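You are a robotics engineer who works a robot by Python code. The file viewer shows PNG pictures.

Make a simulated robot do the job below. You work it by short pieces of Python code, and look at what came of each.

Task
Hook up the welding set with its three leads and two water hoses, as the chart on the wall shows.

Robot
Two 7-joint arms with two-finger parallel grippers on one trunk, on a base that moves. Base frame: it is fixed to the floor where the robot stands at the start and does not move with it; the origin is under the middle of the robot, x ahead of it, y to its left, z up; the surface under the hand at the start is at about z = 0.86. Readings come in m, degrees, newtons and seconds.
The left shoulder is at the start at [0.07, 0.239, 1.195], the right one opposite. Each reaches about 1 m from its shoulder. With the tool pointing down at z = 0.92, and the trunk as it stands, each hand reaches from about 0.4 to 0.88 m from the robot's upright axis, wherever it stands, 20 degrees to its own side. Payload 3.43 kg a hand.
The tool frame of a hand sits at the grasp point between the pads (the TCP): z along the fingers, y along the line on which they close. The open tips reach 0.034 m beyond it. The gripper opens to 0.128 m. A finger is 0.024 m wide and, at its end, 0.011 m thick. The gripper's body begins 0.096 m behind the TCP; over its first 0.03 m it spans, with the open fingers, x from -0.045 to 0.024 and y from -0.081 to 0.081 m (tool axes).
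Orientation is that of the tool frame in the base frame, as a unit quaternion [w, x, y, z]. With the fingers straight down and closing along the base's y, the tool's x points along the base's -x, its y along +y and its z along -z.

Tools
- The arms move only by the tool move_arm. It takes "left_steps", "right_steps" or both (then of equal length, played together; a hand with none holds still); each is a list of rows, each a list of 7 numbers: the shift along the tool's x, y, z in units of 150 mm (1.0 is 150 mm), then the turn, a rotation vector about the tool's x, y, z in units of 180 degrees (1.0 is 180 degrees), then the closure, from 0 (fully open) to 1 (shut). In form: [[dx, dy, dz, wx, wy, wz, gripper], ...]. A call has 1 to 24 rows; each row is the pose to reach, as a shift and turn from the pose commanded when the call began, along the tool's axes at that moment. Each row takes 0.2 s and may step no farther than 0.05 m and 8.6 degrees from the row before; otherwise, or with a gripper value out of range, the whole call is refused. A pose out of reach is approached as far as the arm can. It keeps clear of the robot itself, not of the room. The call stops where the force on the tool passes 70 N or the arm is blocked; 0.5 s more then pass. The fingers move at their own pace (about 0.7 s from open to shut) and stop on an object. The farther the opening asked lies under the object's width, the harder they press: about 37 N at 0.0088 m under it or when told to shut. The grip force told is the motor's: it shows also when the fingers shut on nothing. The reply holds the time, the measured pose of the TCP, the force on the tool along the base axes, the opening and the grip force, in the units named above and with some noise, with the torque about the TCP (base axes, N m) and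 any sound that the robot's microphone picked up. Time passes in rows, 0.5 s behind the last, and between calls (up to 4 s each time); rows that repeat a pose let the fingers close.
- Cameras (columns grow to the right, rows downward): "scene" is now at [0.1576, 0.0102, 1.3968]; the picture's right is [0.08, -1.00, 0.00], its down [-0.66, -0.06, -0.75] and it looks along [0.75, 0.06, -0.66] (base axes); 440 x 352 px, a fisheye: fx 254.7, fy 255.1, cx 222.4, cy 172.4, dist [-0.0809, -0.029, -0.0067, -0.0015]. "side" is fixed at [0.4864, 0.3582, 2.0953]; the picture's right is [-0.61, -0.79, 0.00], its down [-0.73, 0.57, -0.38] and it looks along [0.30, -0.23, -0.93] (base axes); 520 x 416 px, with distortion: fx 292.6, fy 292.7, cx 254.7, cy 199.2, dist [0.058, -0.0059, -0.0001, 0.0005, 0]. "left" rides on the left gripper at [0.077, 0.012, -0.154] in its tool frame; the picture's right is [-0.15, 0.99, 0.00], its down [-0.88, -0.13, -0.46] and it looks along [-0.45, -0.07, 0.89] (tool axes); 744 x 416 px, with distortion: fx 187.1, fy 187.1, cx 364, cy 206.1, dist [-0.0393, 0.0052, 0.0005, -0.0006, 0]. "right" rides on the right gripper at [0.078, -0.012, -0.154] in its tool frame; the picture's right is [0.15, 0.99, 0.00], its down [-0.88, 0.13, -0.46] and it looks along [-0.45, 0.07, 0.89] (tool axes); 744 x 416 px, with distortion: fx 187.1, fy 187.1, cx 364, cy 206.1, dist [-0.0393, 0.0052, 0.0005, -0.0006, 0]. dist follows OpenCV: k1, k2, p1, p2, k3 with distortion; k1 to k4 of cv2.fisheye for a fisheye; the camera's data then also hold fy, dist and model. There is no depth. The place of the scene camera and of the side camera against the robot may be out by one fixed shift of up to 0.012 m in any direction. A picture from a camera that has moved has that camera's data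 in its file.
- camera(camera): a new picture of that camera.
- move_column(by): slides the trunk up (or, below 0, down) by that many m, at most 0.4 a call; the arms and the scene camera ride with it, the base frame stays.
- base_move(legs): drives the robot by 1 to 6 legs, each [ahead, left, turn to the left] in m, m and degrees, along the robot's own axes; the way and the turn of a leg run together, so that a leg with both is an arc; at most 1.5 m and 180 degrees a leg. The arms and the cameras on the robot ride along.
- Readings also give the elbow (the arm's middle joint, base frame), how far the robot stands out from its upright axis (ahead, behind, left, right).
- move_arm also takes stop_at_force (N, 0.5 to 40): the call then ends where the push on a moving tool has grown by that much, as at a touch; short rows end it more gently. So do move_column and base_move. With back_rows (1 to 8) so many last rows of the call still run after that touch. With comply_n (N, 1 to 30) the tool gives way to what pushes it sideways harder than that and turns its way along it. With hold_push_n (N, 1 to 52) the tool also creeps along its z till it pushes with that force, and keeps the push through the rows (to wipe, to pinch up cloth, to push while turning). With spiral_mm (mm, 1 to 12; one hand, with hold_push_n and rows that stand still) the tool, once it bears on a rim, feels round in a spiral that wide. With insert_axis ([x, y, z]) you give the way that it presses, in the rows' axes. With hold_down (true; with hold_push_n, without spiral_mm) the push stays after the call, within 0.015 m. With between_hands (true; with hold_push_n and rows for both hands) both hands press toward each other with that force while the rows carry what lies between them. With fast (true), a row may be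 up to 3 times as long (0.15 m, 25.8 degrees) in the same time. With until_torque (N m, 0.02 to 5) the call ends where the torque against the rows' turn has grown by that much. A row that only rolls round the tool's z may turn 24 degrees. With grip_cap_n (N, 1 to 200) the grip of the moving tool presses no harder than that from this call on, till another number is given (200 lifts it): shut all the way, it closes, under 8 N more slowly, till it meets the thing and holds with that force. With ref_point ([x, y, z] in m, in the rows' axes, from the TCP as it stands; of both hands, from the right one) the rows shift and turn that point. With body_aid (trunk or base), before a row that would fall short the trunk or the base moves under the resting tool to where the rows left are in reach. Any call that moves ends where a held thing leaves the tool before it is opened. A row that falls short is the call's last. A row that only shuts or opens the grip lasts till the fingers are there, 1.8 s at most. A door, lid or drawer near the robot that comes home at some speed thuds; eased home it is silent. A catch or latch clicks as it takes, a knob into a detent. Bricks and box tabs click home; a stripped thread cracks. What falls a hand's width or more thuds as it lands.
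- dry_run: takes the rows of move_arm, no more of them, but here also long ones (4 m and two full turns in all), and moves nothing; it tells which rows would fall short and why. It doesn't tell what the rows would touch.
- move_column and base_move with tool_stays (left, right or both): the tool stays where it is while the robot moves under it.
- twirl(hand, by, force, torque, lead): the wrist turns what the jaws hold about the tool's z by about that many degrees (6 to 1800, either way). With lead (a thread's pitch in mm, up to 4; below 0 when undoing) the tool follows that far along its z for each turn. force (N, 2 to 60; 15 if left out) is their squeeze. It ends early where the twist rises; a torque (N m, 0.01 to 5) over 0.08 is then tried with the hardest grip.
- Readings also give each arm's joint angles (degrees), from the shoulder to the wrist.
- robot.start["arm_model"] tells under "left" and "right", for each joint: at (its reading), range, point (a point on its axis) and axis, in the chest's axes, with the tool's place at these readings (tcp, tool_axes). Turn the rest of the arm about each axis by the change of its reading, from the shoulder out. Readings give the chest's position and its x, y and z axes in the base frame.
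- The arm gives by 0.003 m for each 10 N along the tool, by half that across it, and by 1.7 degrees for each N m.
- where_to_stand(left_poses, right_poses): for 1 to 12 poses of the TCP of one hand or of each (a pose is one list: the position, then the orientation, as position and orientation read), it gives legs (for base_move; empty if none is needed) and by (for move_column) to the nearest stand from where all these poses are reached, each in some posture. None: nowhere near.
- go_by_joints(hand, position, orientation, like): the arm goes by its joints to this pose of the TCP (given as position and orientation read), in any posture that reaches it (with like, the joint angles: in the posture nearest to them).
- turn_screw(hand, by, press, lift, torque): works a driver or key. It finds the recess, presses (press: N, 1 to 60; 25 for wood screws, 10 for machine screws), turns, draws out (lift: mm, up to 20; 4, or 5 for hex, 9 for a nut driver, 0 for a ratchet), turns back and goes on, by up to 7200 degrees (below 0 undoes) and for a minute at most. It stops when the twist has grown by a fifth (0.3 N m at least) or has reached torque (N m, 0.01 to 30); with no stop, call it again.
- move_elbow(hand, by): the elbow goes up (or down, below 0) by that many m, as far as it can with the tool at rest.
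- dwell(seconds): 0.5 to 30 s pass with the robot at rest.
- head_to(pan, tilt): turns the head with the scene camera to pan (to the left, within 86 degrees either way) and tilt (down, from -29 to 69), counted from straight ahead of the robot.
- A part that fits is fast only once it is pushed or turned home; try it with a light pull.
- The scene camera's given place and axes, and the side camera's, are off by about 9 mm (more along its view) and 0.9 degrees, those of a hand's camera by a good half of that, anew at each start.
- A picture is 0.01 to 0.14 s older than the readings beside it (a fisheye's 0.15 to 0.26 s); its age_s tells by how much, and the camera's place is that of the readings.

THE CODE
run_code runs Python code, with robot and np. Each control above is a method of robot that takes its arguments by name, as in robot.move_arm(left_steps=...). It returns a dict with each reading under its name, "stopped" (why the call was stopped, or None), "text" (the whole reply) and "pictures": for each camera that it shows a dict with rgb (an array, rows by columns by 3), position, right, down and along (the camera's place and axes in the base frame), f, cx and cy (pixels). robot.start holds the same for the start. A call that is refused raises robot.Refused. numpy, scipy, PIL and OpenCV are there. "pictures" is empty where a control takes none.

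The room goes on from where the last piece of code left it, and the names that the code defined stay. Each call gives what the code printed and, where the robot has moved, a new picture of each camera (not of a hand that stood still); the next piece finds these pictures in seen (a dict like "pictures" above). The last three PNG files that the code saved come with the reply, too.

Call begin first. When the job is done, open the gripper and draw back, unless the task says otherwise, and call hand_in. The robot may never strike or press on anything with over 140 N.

Request:
begin()

```text
The code runs in /workdir/runs/start0.
time: 0.0
left_position: [0.4847, 0.3325, 1.3357]
left_orientation: [-0.001, 0.0, 1.0, 0.0]
left_contact_force: [-0.7, -0.4, -1.1]
left_wrist_torque: [-0.01, 0.0, -0.03]
left_opening: 0.1281
left_finger_force: 0.0
left_joint angles: [137.3, 50.1, -96.9, 95.8, 124.9, -115.2, 51.9]
left_elbow: [0.2744, 0.5479, 1.409]
right_position: [0.4386, -0.0573, 1.3395]
right_orientation: [-0.001, 0.001, 1.0, 0.001]
right_contact_force: [0.1, 0.2, 0.4]
right_wrist_torque: [-0.04, 0.01, 0.0]
right_opening: 0.1281
right_finger_force: 0.2
right_joint angles: [120.7, 19.8, -67.2, 97.6, -53.5, 115.0, -87.7]
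right_elbow: [0.4218, -0.3587, 1.4166]
trunk travel left (down, up): [-0.675, 0.265]
robot x, y, heading: [-0.0004, 0.0009, 0.1]
stands out: [0.543, 0.299, 0.626, 0.431]
chest position: [0.0041, 0.0014, 1.1949]
chest axes: [[1.0, 0.0, -0.0036], [0.0, 1.0, -0.001], [0.0036, 0.001, 1.0]]
head pan, tilt: [4.9, 41.0]
at 0 s; pictures: scene, right, left, side
```

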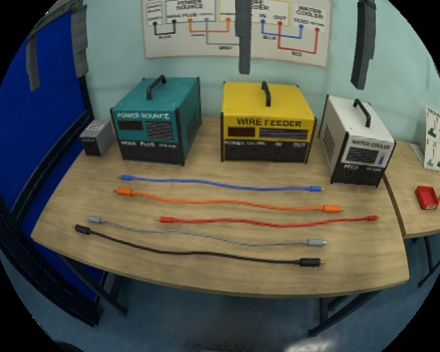

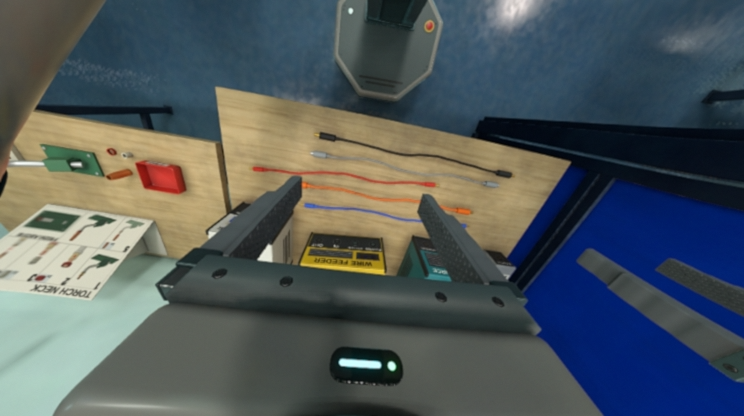

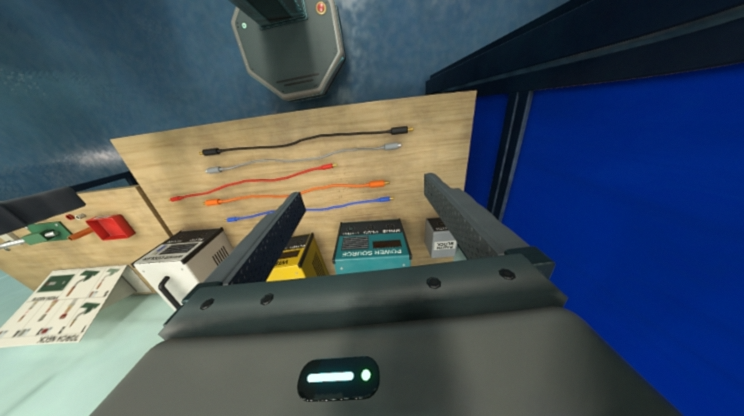

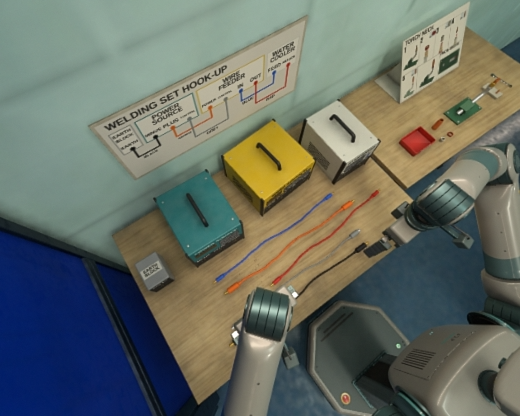

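```python
from PIL import Image
import cv2, os
print(robot.start.keys())
print(robot.start['arm_model'])
P=robot.start['pictures']
for k,v in P.items():
    print(k,{a:(b if a!='rgb' else b.shape) for a,b in v.items()})
def save(p,name,box=None,s=3):
    im=p['rgb'] if isinstance(p,dict) else p
    im=np.asarray(im).astype(np.uint8)
    if box is not None:
        x0,y0,x1,y1=box; im=im[y0:y1,x0:x1]
    im=cv2.resize(im,None,fx=s,fy=s,interpolation=cv2.INTER_CUBIC)
    Image.fromarray(im).save(name)
save(P['side'],'a.png',(80,0,320,200),5)
save(P['scene'],'b.png',None,3)
```

```text
dict_keys(['stopped', 'text', 'time', 'left_position', 'left_orientation', 'left_contact_force', 'left_wrist_torque', 'left_opening', 'left_finger_force', 'left_joint angles', 'left_elbow', 'right_position', 'right_orientation', 'right_contact_force', 'right_wrist_torque', 'right_opening', 'right_finger_force', 'right_joint angles', 'right_elbow', 'trunk travel left (down, up)', 'robot x, y, heading', 'stands out', 'chest position', 'chest axes', 'head pan, tilt', 'pictures', 'arm_model'])
{'left': {'at': [137.29, 50.1, -96.88, 95.83, 124.9, -115.23, 51.95], 'range': [[-66.0, 170.0], [-23.0, 147.0], [-147.0, 147.0], [2.0, 144.0], [-164.0, 164.0], [-115.0, 115.0], [-172.0, 172.0]], 'point': [[0.0657, 0.162, 0.0008], [0.0657, 0.2382, 0.0008], [0.1214, 0.3367, 0.0617], [0.271, 0.5459, 0.2194], [0.347, 0.492, 0.2826], [0.4742, 0.329, 0.3809], [0.4744, 0.329, 0.3259]], 'axis': [[0.0, -1.0, -0.001], [-0.7372, -0.0007, 0.6756], [-0.4333, -0.7667, -0.4737], [0.6699, 0.0776, -0.7384], [-0.5557, 0.7119, -0.4293], [-0.7871, -0.6168, -0.004], [-0.0053, 0.0003, 1.0]], 'slides': [False, False, False, False, False, False, False], 'tcp': [0.4754, 0.3289, 0.1449], 'tool_axes': [[-1.0, -0.0005, -0.0053], [-0.0005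, 1.0, -0.0003], [0.0053, -0.0003, -1.0]]}, 'right': {'at': [120.67, 19.77, -67.24, 97.6, -53.46, 115.05, -87.67], 'range': [[-66.0, 170.0], [-23.0, 147.0], [-147.0, 147.0], [2.0, 144.0], [-164.0, 164.0], [-115.0, 115.0], [-172.0, 172.0]], 'point': [[0.0657, -0.1645, 0.0004], [0.0657, -0.2407, 0.0003], [0.1695, -0.2842, 0.0624], [0.414, -0.3575, 0.2232], [0.4363, -0.2673, 0.2867], [0.4275, -0.0603, 0.3839], [0.4278, -0.0602, 0.3289]], 'axis': [[0.0, -1.0, -0.001], [0.5132, 0.0009, -0.8583], [0.8077, -0.3387, 0.4826], [-0.5855, -0.3648, 0.7239], [-0.0383, 0.9044, 0.4249], [-0.9992, -0.0396, -0.0057], [0.0056, 0.0018, -1.0]], 'slides': [False, False, False, False, False, False, False], 'tcp': [0.4289, -0.0598, 0.1479], 'tool_axes': [[-1.0, 0.0012, -0.0056], [0.0011, 1.0, 0.0019], [0.0056, 0.0018, -1.0]]}}
scene {'position': array([0.1576, 0.0102, 1.3968]), 'right': array([ 8.460e-02, -9.964e-01,  7.000e-04]), 'down': array([-0.6568, -0.0563, -0.752 ]), 'along': array([ 0.7493,  0.0631, -0.6592]), 'f': 254.7, 'cx': 222.4, 'cy': 172.4, 'fy': 255.1, 'dist': array([-0.0809, -0.029 , -0.0067, -0.0015]), 'model': 'fisheye', 'age_s': 0.225, 'rgb': (352, 440, 3)}
right {'position': array([ 0.3625, -0.069 ,  1.493 ]), 'right': array([-1.452e-01,  9.894e-01, -6.000e-04]), 'down': array([0.8812, 0.1296, 0.4547]), 'along': array([ 0.4499,  0.0655, -0.8906]), 'f': 187.1, 'cx': 364.0, 'cy': 206.1, 'fy': 187.1, 'dist': array([-0.0393,  0.0052,  0.0005, -0.0006,  0.    ]), 'model': 'radial', 'age_s': 0.019, 'rgb': (416, 744, 3)}
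left {'position': array([0.4082, 0.3437, 1.4894]), 'right': array([ 0.146 ,  0.9893, -0.0021]), 'down': array([ 0.882 , -0.1292,  0.4533]), 'along': array([ 0.4483, -0.068 , -0.8913]), 'f': 187.1, 'cx': 364.0, 'cy': 206.1, 'fy': 187.1, 'dist': array([-0.0393,  0.0052,  0.0005, -0.0006,  0.    ]), 'model': 'radial', 'age_s': 0.039, 'rgb': (416, 744, 3)}
side {'position': array([0.4864, 0.3582, 2.0953]), 'right': array([-0.6118, -0.791 ,  0.    ]), 'down': array([-0.7333,  0.5671, -0.3751]), 'along': array([ 0.2967, -0.2295, -0.927 ]), 'f': 292.6, 'cx': 254.7, 'cy': 199.2, 'fy': 292.7, 'dist': array([ 0.058 , -0.0059, -0.0001,  0.0005,  0.    ]), 'model': 'radial', 'age_s': 0.109, 'rgb': (416, 520, 3)}
at 0 s; pictures: a.png, b.png
```

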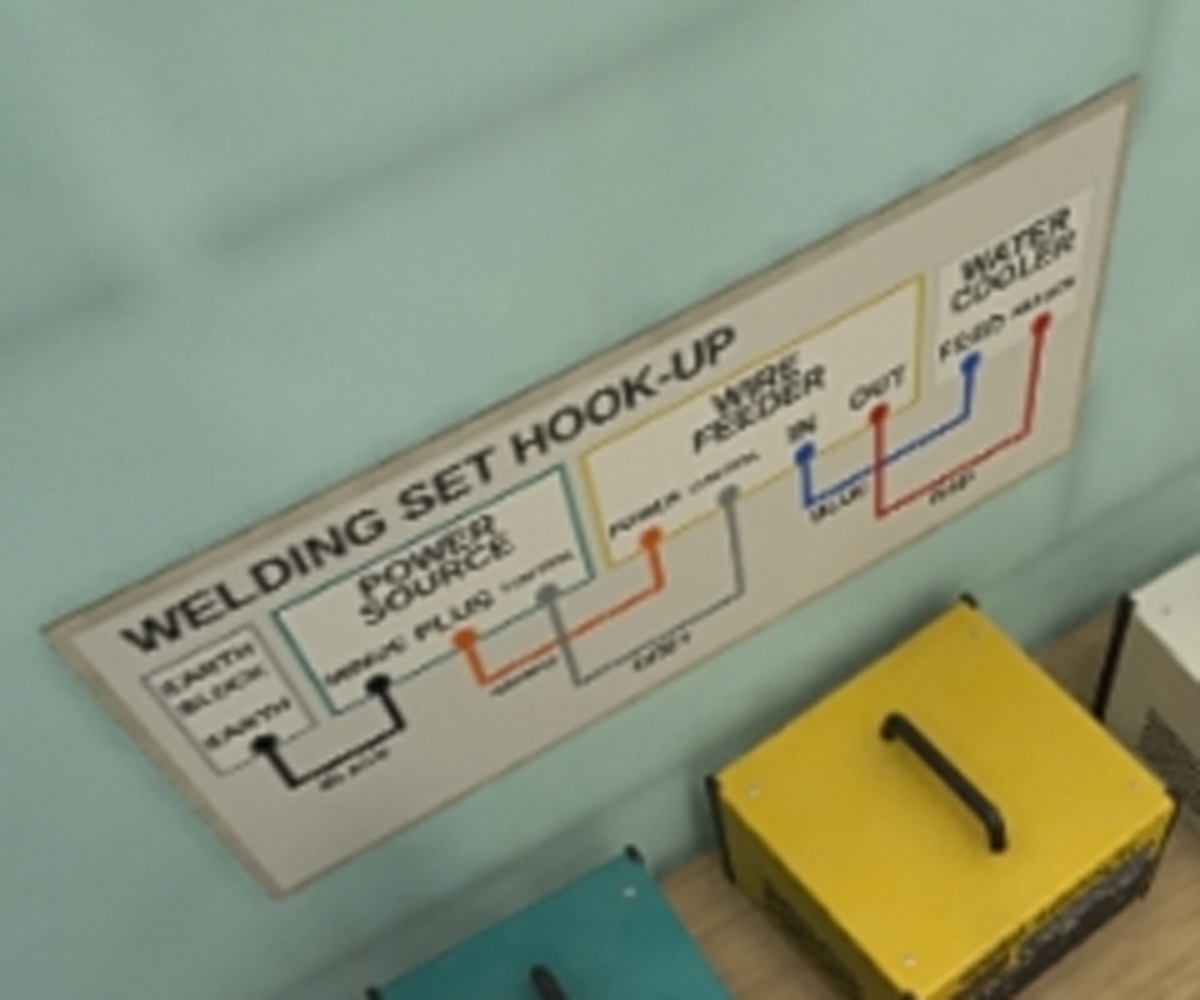

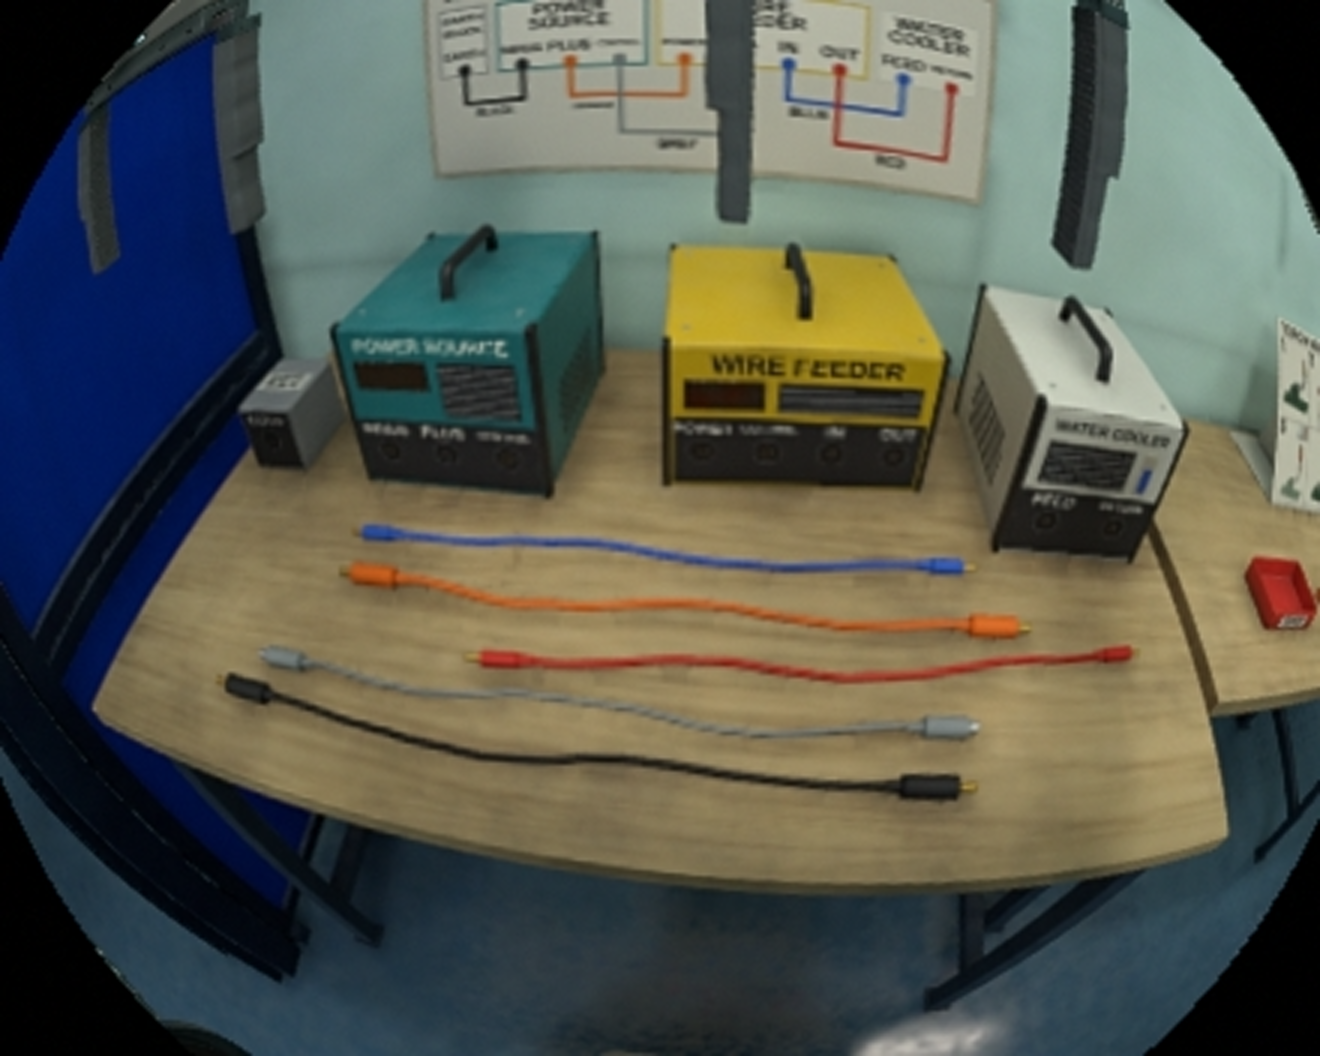

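```python
from scipy.spatial.transform import Rotation as Rot
def Kd(p):
    return np.array([[p['f'],0,p['cx']],[0,p.get('fy',p['f']),p['cy']],[0,0,1.]]), np.asarray(p['dist'],float)
def Rc(p): return np.stack([p['right'],p['down'],p['along']],1)
def ray(p,uv):
    K,d=Kd(p); uv=np.array(uv,float).reshape(-1,1,2)
    if p['model']=='fisheye': n=cv2.fisheye.undistortPoints(uv,K,d.reshape(4,1))
    else: n=cv2.undistortPointsIter(uv,K,d,None,None,(3,100,1e-9))
    n=n.reshape(-1,2); v=np.c_[n,np.ones(len(n))]@Rc(p).T
    v/=np.linalg.norm(v,axis=1,keepdims=True)
    return v if len(v)>1 else v[0]
def proj(p,X):
    K,d=Kd(p); X=np.array(X,float).reshape(-1,3); c=(X-p['position'])@Rc(p)
    if p['model']=='fisheye': uv,_=cv2.fisheye.projectPoints(c.reshape(-1,1,3),np.zeros(3),np.zeros(3),K,d.reshape(4,1))
    else: uv,_=cv2.projectPoints(c,np.zeros(3),np.zeros(3),K,d)
    uv=uv.reshape(-1,2); return uv if len(uv)>1 else uv[0]
def onz(p,uv,z):
    v=ray(p,uv); o=np.array(p['position'])
    if v.ndim==1: return o+v*(z-o[2])/v[2]
    return o+v*((z-o[2])/v[:,2])[:,None]
def tri(obs):
    A=np.zeros((3,3));b=np.zeros(3)
    for p,uv in obs:
        v=ray(p,uv);M=np.eye(3)-np.outer(v,v);A+=M;b+=M@p['position']
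    X=np.linalg.solve(A,b)
    return X,[np.round(proj(p,X)-np.array(uv),1) for p,uv in obs]
np.set_printoptions(precision=4,suppress=True,linewidth=160)
S0=P['scene']
r=robot.head_to(pan=0,tilt=10)
print(r['text'])
c=robot.camera(camera='scene'); 
save(c['pictures']['scene'],'a.png',None,3)
```

```text
time: 1.4
left_position: [0.4843, 0.3328, 1.3356]
left_orientation: [-0.002, 0.0, 1.0, -0.001]
left_contact_force: [0.3, -0.3, 0.9]
left_wrist_torque: [0.01, 0.03, 0.03]
left_opening: 0.1281
left_finger_force: 0.0
left_joint angles: [137.3, 50.2, -96.9, 95.9, 125.0, -115.2, 52.0]
left_elbow: [0.2767, 0.5504, 1.4147]
right_position: [0.4382, -0.0572, 1.3398]
right_orientation: [-0.001, 0.001, 1.0, 0.0]
right_contact_force: [-0.6, 0.2, 0.7]
right_wrist_torque: [-0.01, -0.01, -0.03]
right_opening: 0.1281
right_finger_force: 0.1
right_joint angles: [120.7, 19.7, -67.2, 97.6, -53.4, 115.1, -87.6]
right_elbow: [0.4218, -0.3587, 1.4166]
trunk travel left (down, up): [-0.675, 0.265]
robot x, y, heading: [-0.0004, 0.0009, 0.1]
stands out: [0.543, 0.299, 0.626, 0.431]
chest position: [0.0041, 0.0014, 1.1949]
chest axes: [[1.0, 0.0, -0.0036], [0.0, 1.0, -0.001], [0.0036, 0.001, 1.0]]
head pan, tilt: [0.1, 10.0]
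at 1 s; pictures: scene, side, a.png
```

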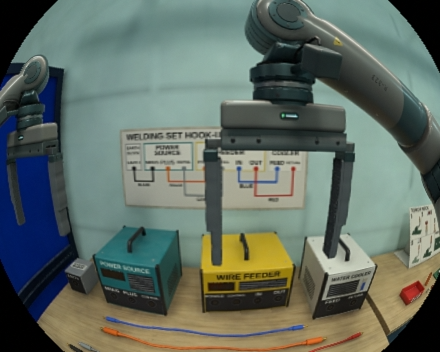

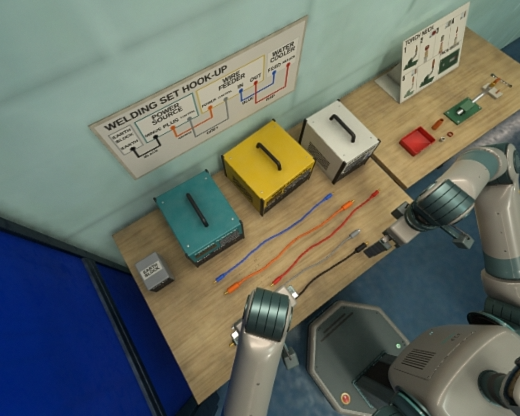

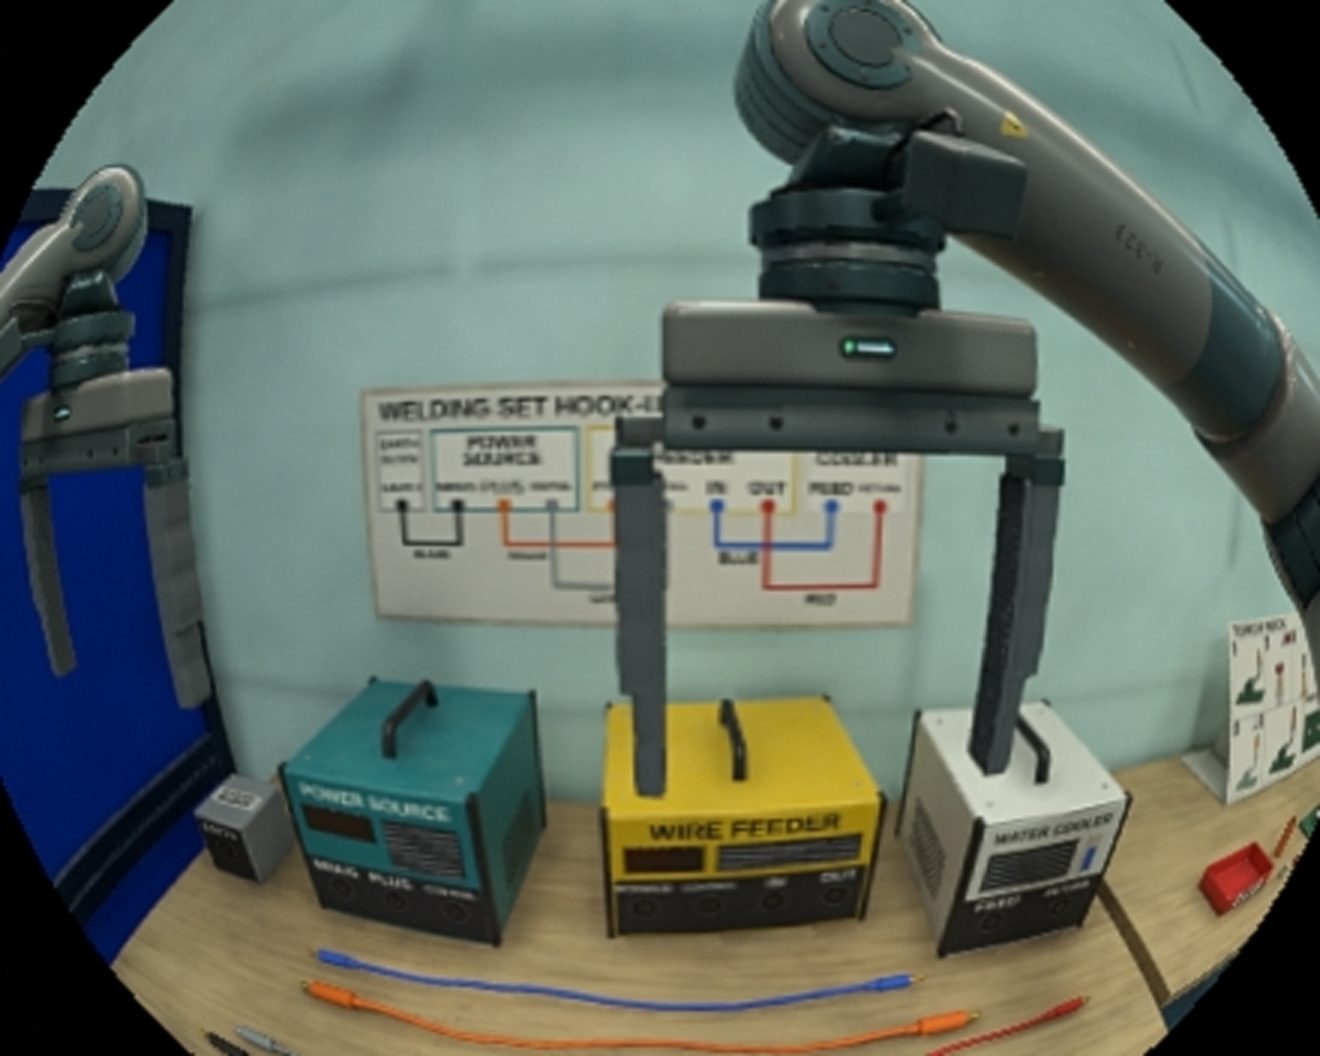

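```python
S1=c['pictures']['scene']
def s3(x,y,s=3,o=(0,0)): return ((x+0.5)/s-0.5+o[0],(y+0.5)/s-0.5+o[1])
pts={'blueL':(378,532),'blueR':(948,567),'orL':(373,574),'orR':(995,627),'redL':(500,659),'redR':(1117,654),'grL':(285,658),'grR':(947,727),'bkL':(247,687),'bkR':(930,787)}
for k,v in pts.items(): print(k,onz(S0,s3(*v),0.872))
for k,v in {'earth bl':(260,464),'earth br':(305,468),'ps bl':(370,480),'ps br':(549,495),'wf bl':(667,485),'wf br':(918,489),'wc bl':(997,550),'wc br':(1132,561),'tab FL':(95,712),'tab FR':(1226,835)}.items(): print(k,onz(S0,s3(*v),0.86))
save(P['left'],'a.png',(130,80,500,290),4)
save(P['right'],'b.png',(200,90,570,300),4)
save(P['side'],'c.png',(120,100,420,330),4)
```

```text
blueL [0.7046 0.3726 0.872 ]
blueR [ 0.703  -0.2327  0.872 ]
orL [0.642  0.3544 0.872 ]
orR [ 0.6218 -0.2692  0.872 ]
redL [0.553 0.193 0.872]
redR [ 0.5855 -0.4097  0.872 ]
grL [0.5195 0.4108 0.872 ]
grR [ 0.5054 -0.1995  0.872 ]
bkL [0.4768 0.4402 0.872 ]
bkR [ 0.4456 -0.1772  0.872 ]
earth bl [0.8311 0.6194 0.86  ]
earth br [0.8256 0.5375 0.86  ]
ps bl [0.8069 0.4286 0.86  ]
ps br [0.7955 0.1974 0.86  ]
wf bl [0.8239 0.0677 0.86  ]
wf br [ 0.8444 -0.2255  0.86  ]
wc bl [ 0.7458 -0.3043  0.86  ]
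wc br [ 0.738  -0.4963  0.86  ]
tab FL [0.3935 0.6604 0.86  ]
tab FR [ 0.3502 -0.5168  0.86  ]
at 1 s; pictures: a.png, b.png, c.png
```

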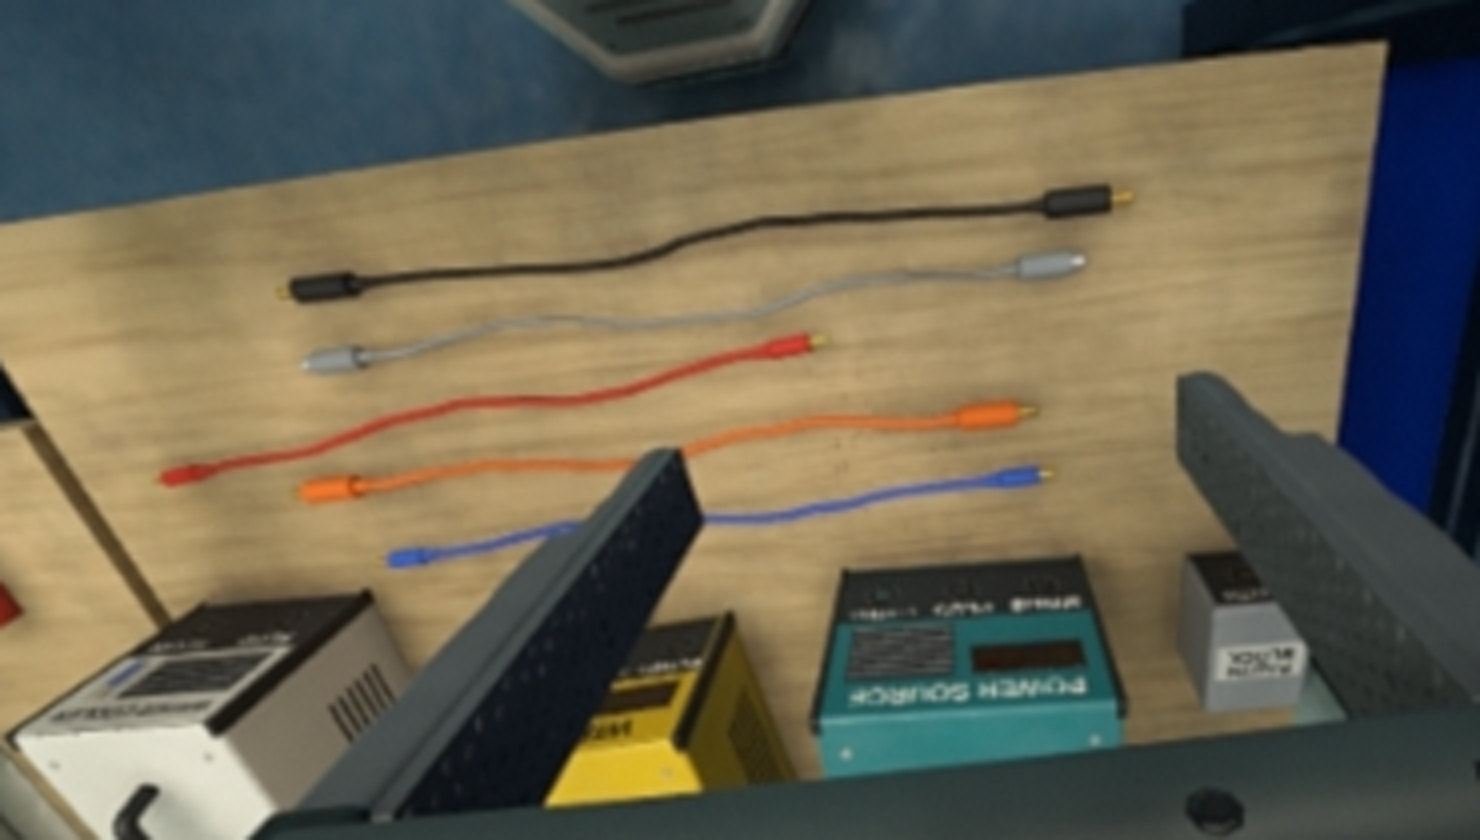

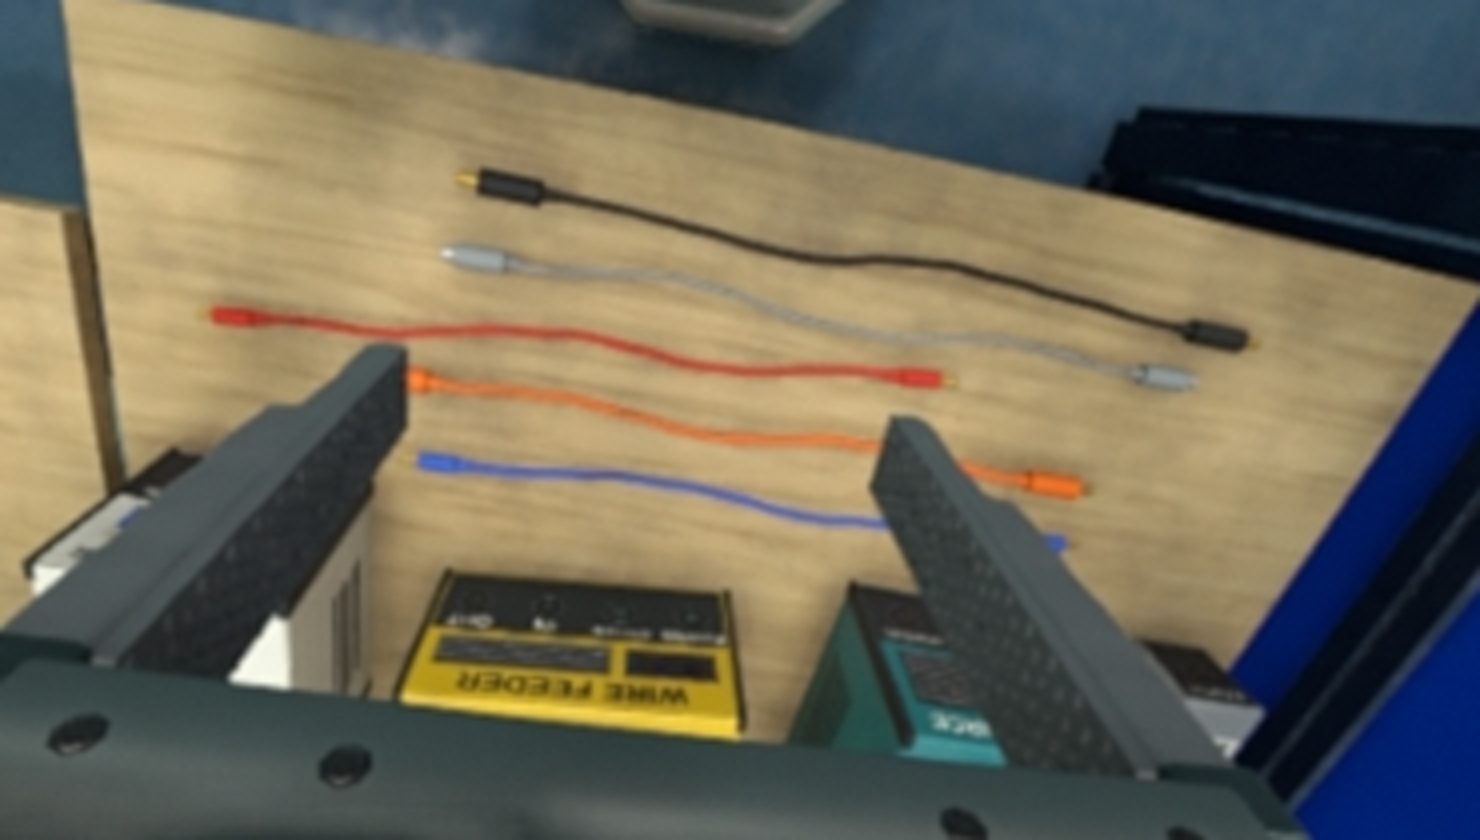

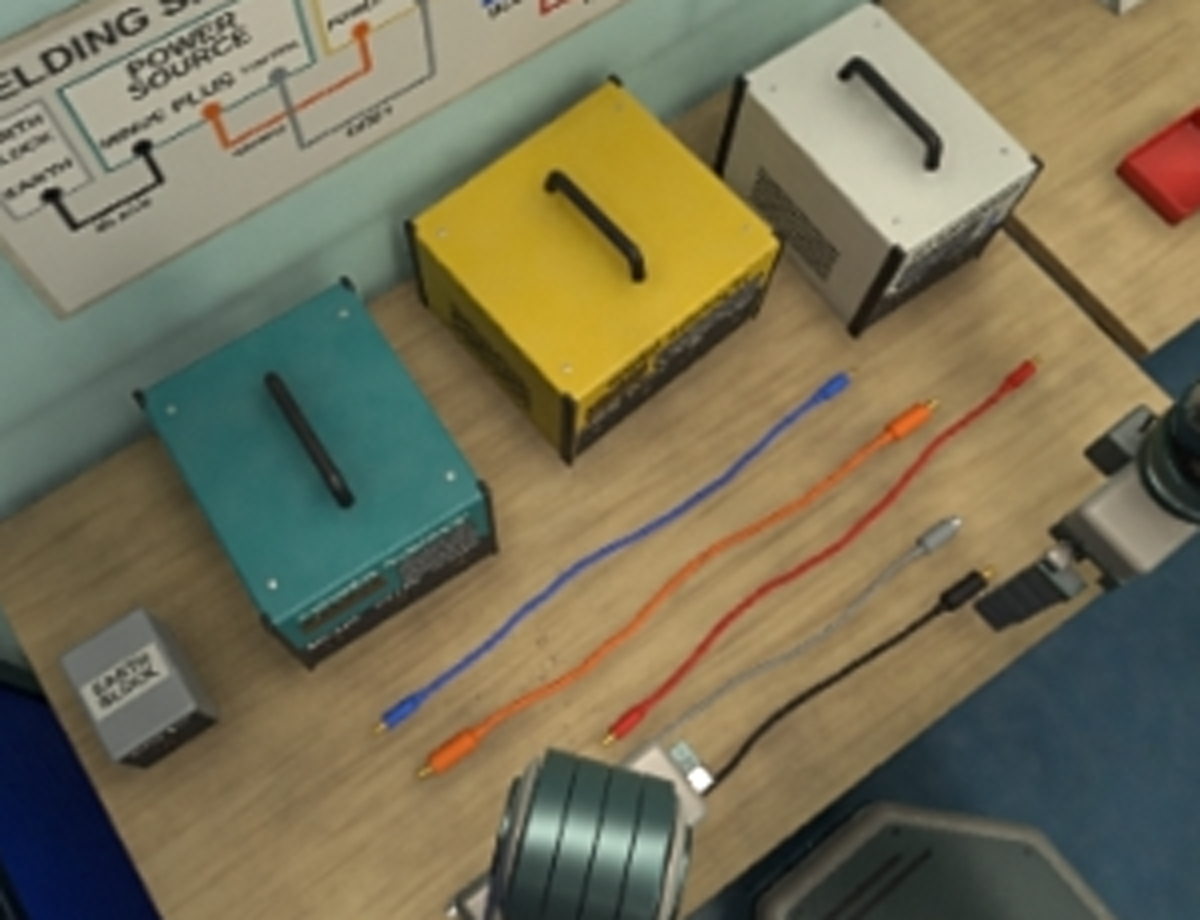

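```python
print(r['left_position'],r['left_orientation'])
def q2R(q): return Rot.from_quat([q[1],q[2],q[3],q[0]]).as_matrix()
def R2q(R):
    q=Rot.from_matrix(R).as_quat(); return [float(q[3]),float(q[0]),float(q[1]),float(q[2])]
def rv(v,deg): v=np.array(v,float); return Rot.from_rotvec(v/np.linalg.norm(v)*np.radians(deg)).as_matrix()
R0=np.diag([-1.,1,-1])
def mk(pitch=0,yaw=0,roll=0):
    # roll about the forward (plug) axis, + = clockwise seen from the robot
    return rv([0,0,1],yaw)@rv([1,0,0],roll)@rv([0,1,0],-pitch)@R0
LAST={'r':c if 'left_position' in c else r}
def meas(h,r=None):
    r=r or LAST['r']; return np.array(r[h+'_position'],float),q2R(r[h+'_orientation'])
CMD={h:meas(h) for h in('left','right')}
GR={'left':0.0,'right':0.0}
def sync(h=None):
    for k in ([h] if h else ['left','right']): CMD[k]=meas(k)
def interp(a,b,step=0.03,ang=7.5,n=None):
    dr=Rot.from_matrix(a[1].T@b[1]).as_rotvec()
    if n is None: n=max(1,int(np.ceil(max(np.linalg.norm(b[0]-a[0])/step,np.degrees(np.linalg.norm(dr))/ang)-1e-9)))
    return [(a[0]+(b[0]-a[0])*i/n,a[1]@Rot.from_rotvec(dr*i/n).as_matrix()) for i in range(1,n+1)]
def torows(base,poses,g):
    return [[float(x) for x in list(base[1].T@(p-base[0])/0.15)+list(Rot.from_matrix(base[1].T@R).as_rotvec()/np.pi)]+[float(g)] for p,R in poses]
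def brief(h,r=None):
    r=r or LAST['r']
    ex=[l for l in r['text'].split('\n') if not any(l.startswith(k) for k in('time','left_','right_','trunk tr','robot x','stands','chest','head pan'))]
    print(h,'p',np.array(r[h+'_position']),'F',r[h+'_contact_force'],'T',r[h+'_wrist_torque'],'op',r[h+'_opening'],'gf',r[h+'_finger_force'],'| J',np.round(r[h+'_joint angles']).astype(int).tolist(),'elb',np.round(r[h+'_elbow'],2),'stop:',r['stopped'],ex if ex else '')
def play(h,poses,g=None,quiet=False,**kw):
    if g is not None: GR[h]=g
    for i in range(0,len(poses),24):
        ch=poses[i:i+24]
        r=robot.move_arm(**{h+'_steps':torows(CMD[h],ch,GR[h])},**kw); LAST['r']=r
        if r['stopped'] or 'comply_n' in kw or 'hold_push_n' in kw: sync(h)
        else: CMD[h]=ch[-1]
        if r['stopped']: break
    if not quiet or r['stopped']: brief(h,r)
    e=np.linalg.norm(meas(h)[0]-CMD[h][0])
    if e>0.004: print('  !! off command by',round(e,4))
    return r
def go(h,p=None,R=None,g=None,step=0.03,ang=7.5,hold=0,**kw):
    p=CMD[h][0] if p is None else np.array(p,float); R=CMD[h][1] if R is None else R
    ps=interp(CMD[h],(p,R),step,ang); ps+=[ps[-1]]*hold
    return play(h,ps,g,**kw)
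def dry(h,poses,g=0):
    r=robot.dry_run(**{h+'_steps':torows(CMD[h],[(np.array(p,float),R) for p,R in poses],g)})
    print(r['text'] if isinstance(r,dict) else r); return r
def cam(n):
    r=robot.camera(camera=n); return r['pictures'][n]
r=dry('left',[([0.55,0.32,1.15],mk(30)),([0.72,0.31,0.95],mk(50))])
r=dry('right',[([0.55,-0.08,1.15],mk(30)),([0.75,-0.08,0.95],mk(50))])
# screen
print(tri([(S1,s3(190,207)),(P['side'],(0,220))]))
save(P['side'],'a.png',None,2)
```

```text
[0.4843, 0.3328, 1.3356] [-0.002, 0.0, 1.0, -0.001]
every row is in reach
every row is in reach
(array([0.8266, 0.5474, 1.6852]), [array([-4.8,  1. ]), array([  7.1, -12.7])])
at 1 s; pictures: scene, side, a.png
```

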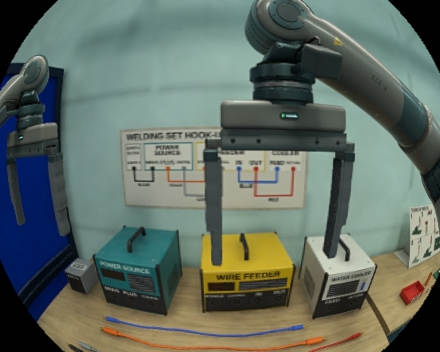

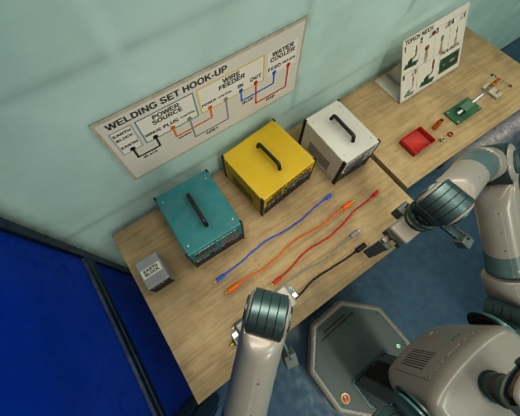

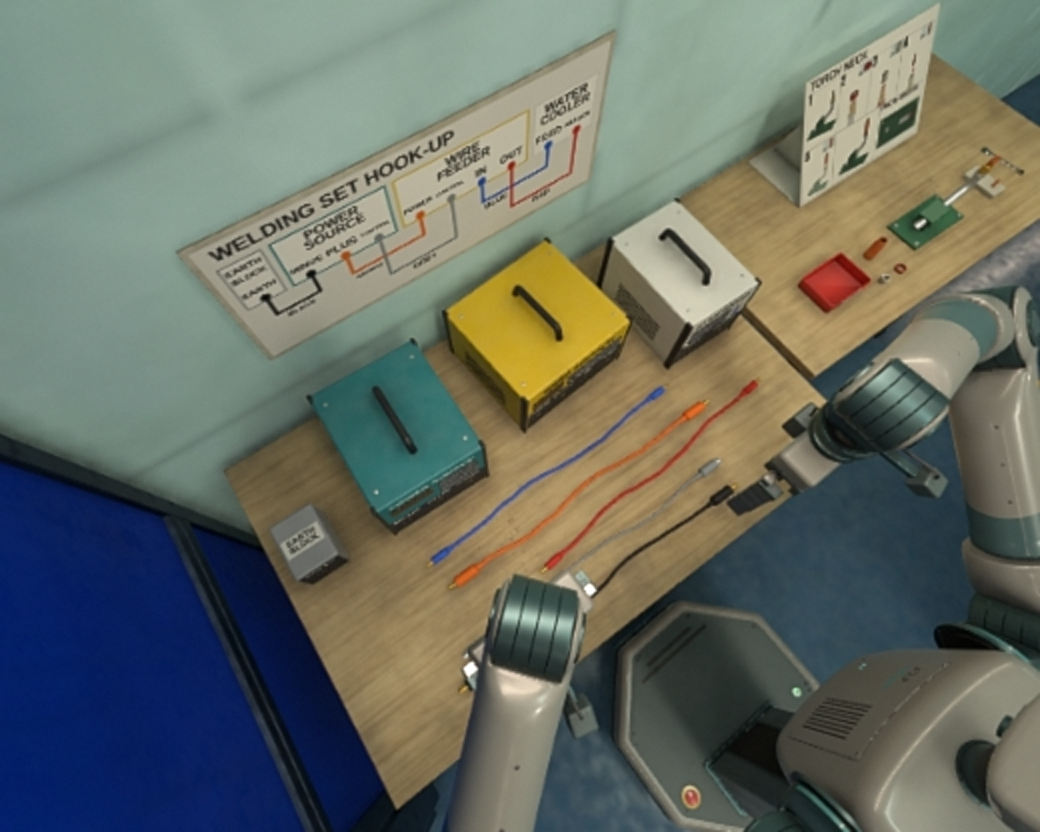

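```python
def vline(pa,ua,pb,ub):
    va=ray(pa,ua)[:2];vb=ray(pb,ub)[:2]
    t=np.linalg.solve(np.c_[va,-vb],pb['position'][:2]-pa['position'][:2]); return pa['position'][:2]+t[0]*va
print('post',vline(S1,s3(190,207),P['side'],(0,218)),vline(S1,s3(215,690),P['side'],(125,270)))
for y in (0.75,0.8,0.85):
    for uv in [(88,260),(160,412)]:
        v=ray(P['side'],uv);o=P['side']['position'];print(y,o+v*(y-o[1])/v[1])
    for uv in [s3(250,335),s3(40,640)]:
        v=ray(S0,uv);o=S0['position'];print(' sc',y,o+v*(y-o[1])/v[1])
robot.head_to(pan=0,tilt=40)
go('left',[0.58,0.32,1.15],mk(30))
go('left',[0.72,0.31,0.95],mk(45),step=0.02)
L1=cam('left'); save(L1,'a.png',(230,60,500,280),5)
```

```text
post [1.0694 0.7162] [1.3259 0.9014]
0.75 [1.0702 0.75   0.8981]
0.75 [0.4603 0.75   0.9797]
 sc 0.75 [1.0509 0.75   0.9462]
 sc 0.75 [0.4167 0.75   0.9309]
0.8 [1.1447 0.8    0.7453]
0.8 [0.4569 0.8    0.8373]
 sc 0.8 [1.1112 0.8    0.9158]
 sc 0.8 [0.4342 0.8    0.8994]
0.85 [1.2192 0.85   0.5925]
0.85 [0.4536 0.85   0.6949]
 sc 0.85 [1.1716 0.85   0.8853]
 sc 0.85 [0.4518 0.85   0.8679]
left p [0.5813 0.3195 1.1503] F [0.0, 0.3, -0.2] T [-0.01, -0.01, 0.03] op 0.1281 gf 0.0 | J [127, 60, -108, 124, 86, -78, 63] elb [0.27 0.6  1.33] stop: None ["left joints allow a turn about the tool's z of: [230.0, -110.0]"]
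left p [0.7222 0.307  0.9502] F [0.3, 0.6, 0.9] T [-0.02, 0.02, -0.02] op 0.1281 gf 0.0 | J [99, 52, -114, 112, 41, -55, 81] elb [0.35 0.56 1.22] stop: None ["left joints allow a turn about the tool's z of: [270.0, -200.0]"]
at 8 s; pictures: scene, left, side, a.png
```

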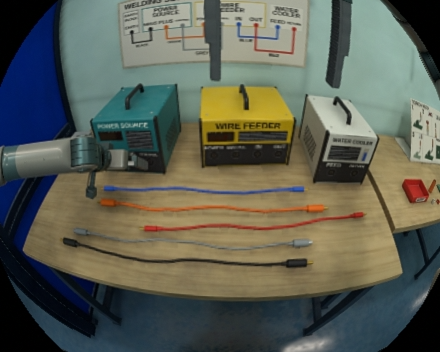

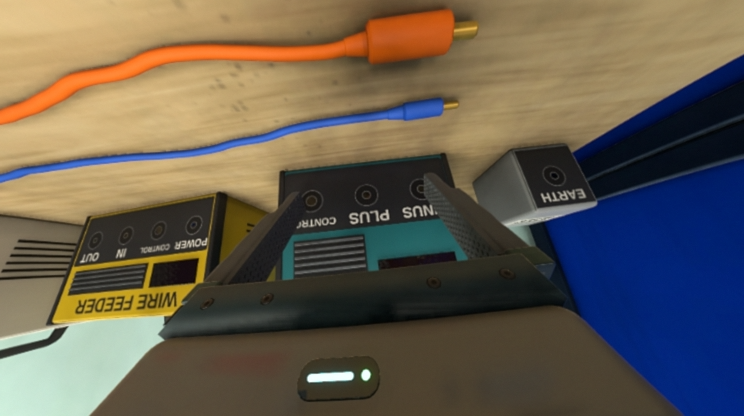

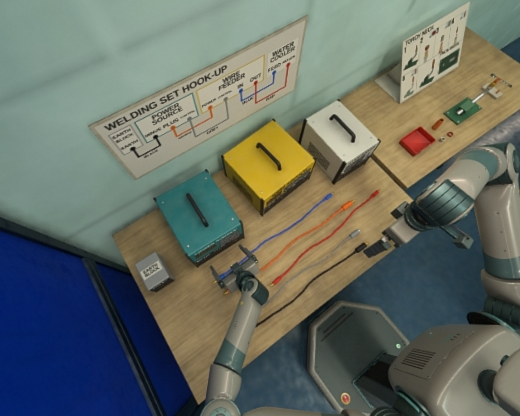

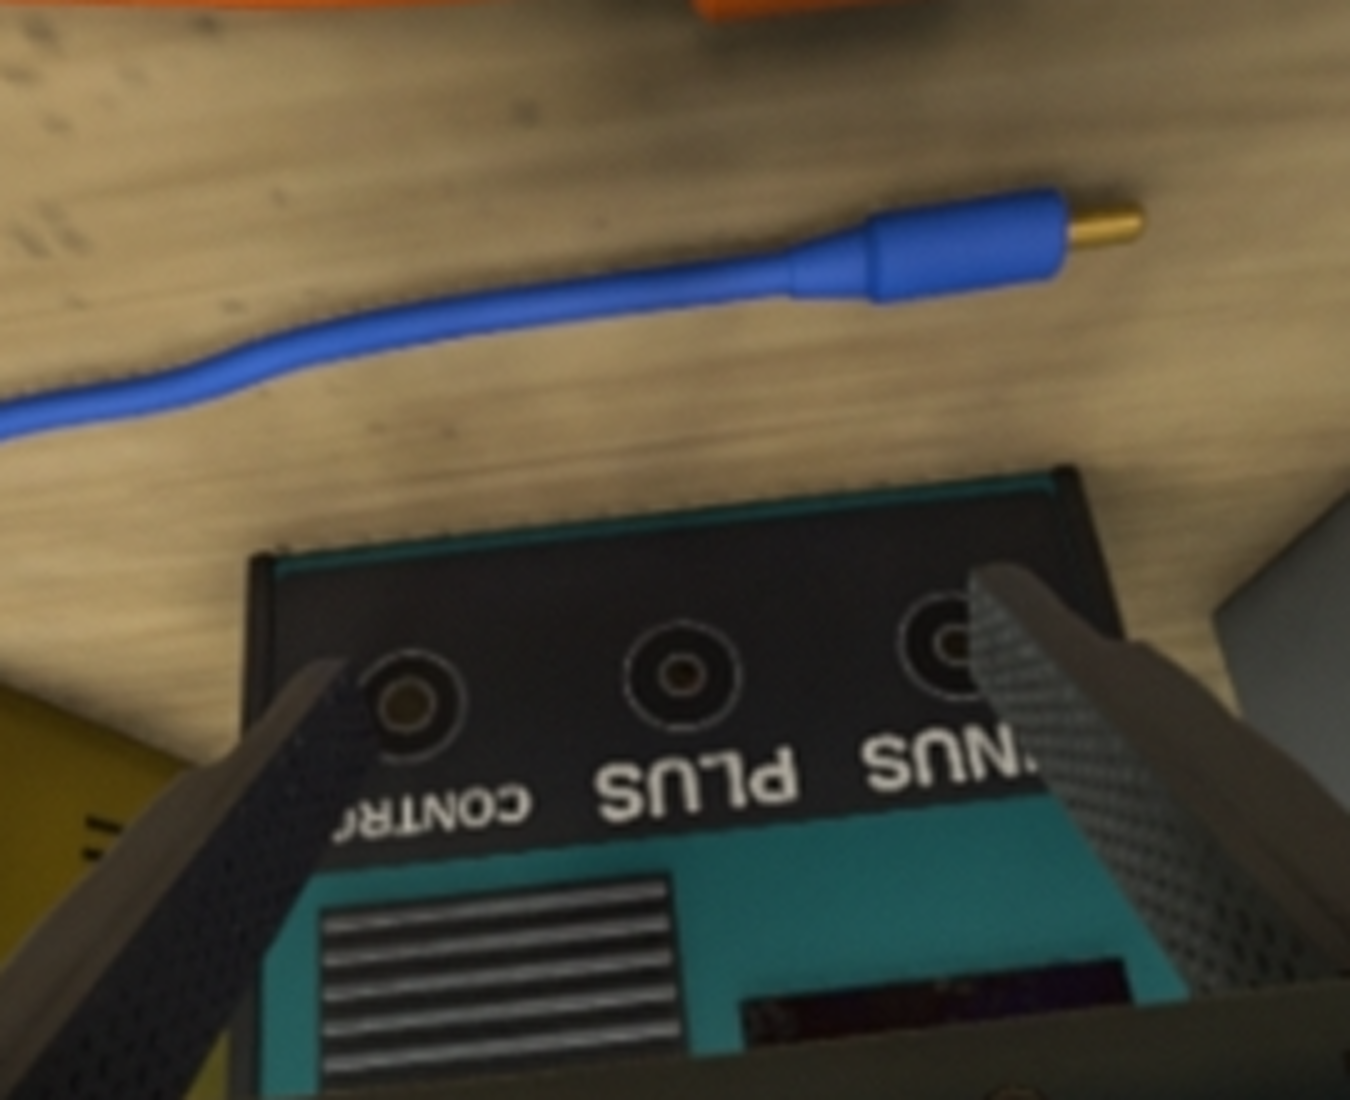

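```python
def avg(n,k=4):
    ps=[cam(n) for _ in range(k)]
    p=dict(ps[-1]); p['rgb']=np.mean([q['rgb'].astype(float) for q in ps],0)
    for key in('position','right','down','along'): p[key]=np.mean([q[key] for q in ps],0)
    return p
def show(p,name,box=None,s=4,gam=1.0,marks=None,grid=True):
    im=np.asarray(p['rgb'],float)
    if box is None: box=(0,0,im.shape[1],im.shape[0])
    x0,y0,x1,y1=[int(v) for v in box]; x0=max(x0,0);y0=max(y0,0); im=im[y0:y1,x0:x1]
    im=255*(np.clip(im,0,255)/255)**gam
    im=np.ascontiguousarray(np.clip(cv2.resize(im,None,fx=s,fy=s,interpolation=cv2.INTER_CUBIC),0,255).astype(np.uint8))
    if grid:
        st=10 if s>=6 else (20 if s>=3 else 50)
        for x in range((x0//st+1)*st,x1,st):
            X=int((x-x0+0.5)*s-0.5); cv2.line(im,(X,0),(X,8),(255,255,0),1); cv2.putText(im,str(x),(X-12,20),0,0.4,(255,255,0),1)
        for y in range((y0//st+1)*st,y1,st):
            Y=int((y-y0+0.5)*s-0.5); cv2.line(im,(0,Y),(8,Y),(255,255,0),1); cv2.putText(im,str(y),(10,Y+4),0,0.4,(255,255,0),1)
    if marks is not None:
        for u in np.array(marks,float).reshape(-1,2):
            cv2.drawMarker(im,(int(round((u[0]-x0+0.5)*s-0.5)),int(round((u[1]-y0+0.5)*s-0.5))),(0,255,0),cv2.MARKER_CROSS,9,1)
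    if name: Image.fromarray(im).save(name)
    return im
L1=avg('left')
show(L1,'a.png',(330,0,500,80),8)
show(L1,'b.png',(290,170,440,230),9,0.6)
show(L1,'c.png',(70,200,230,270),8,0.6)
```

```text
at 8 s; pictures: a.png, b.png, c.png
```

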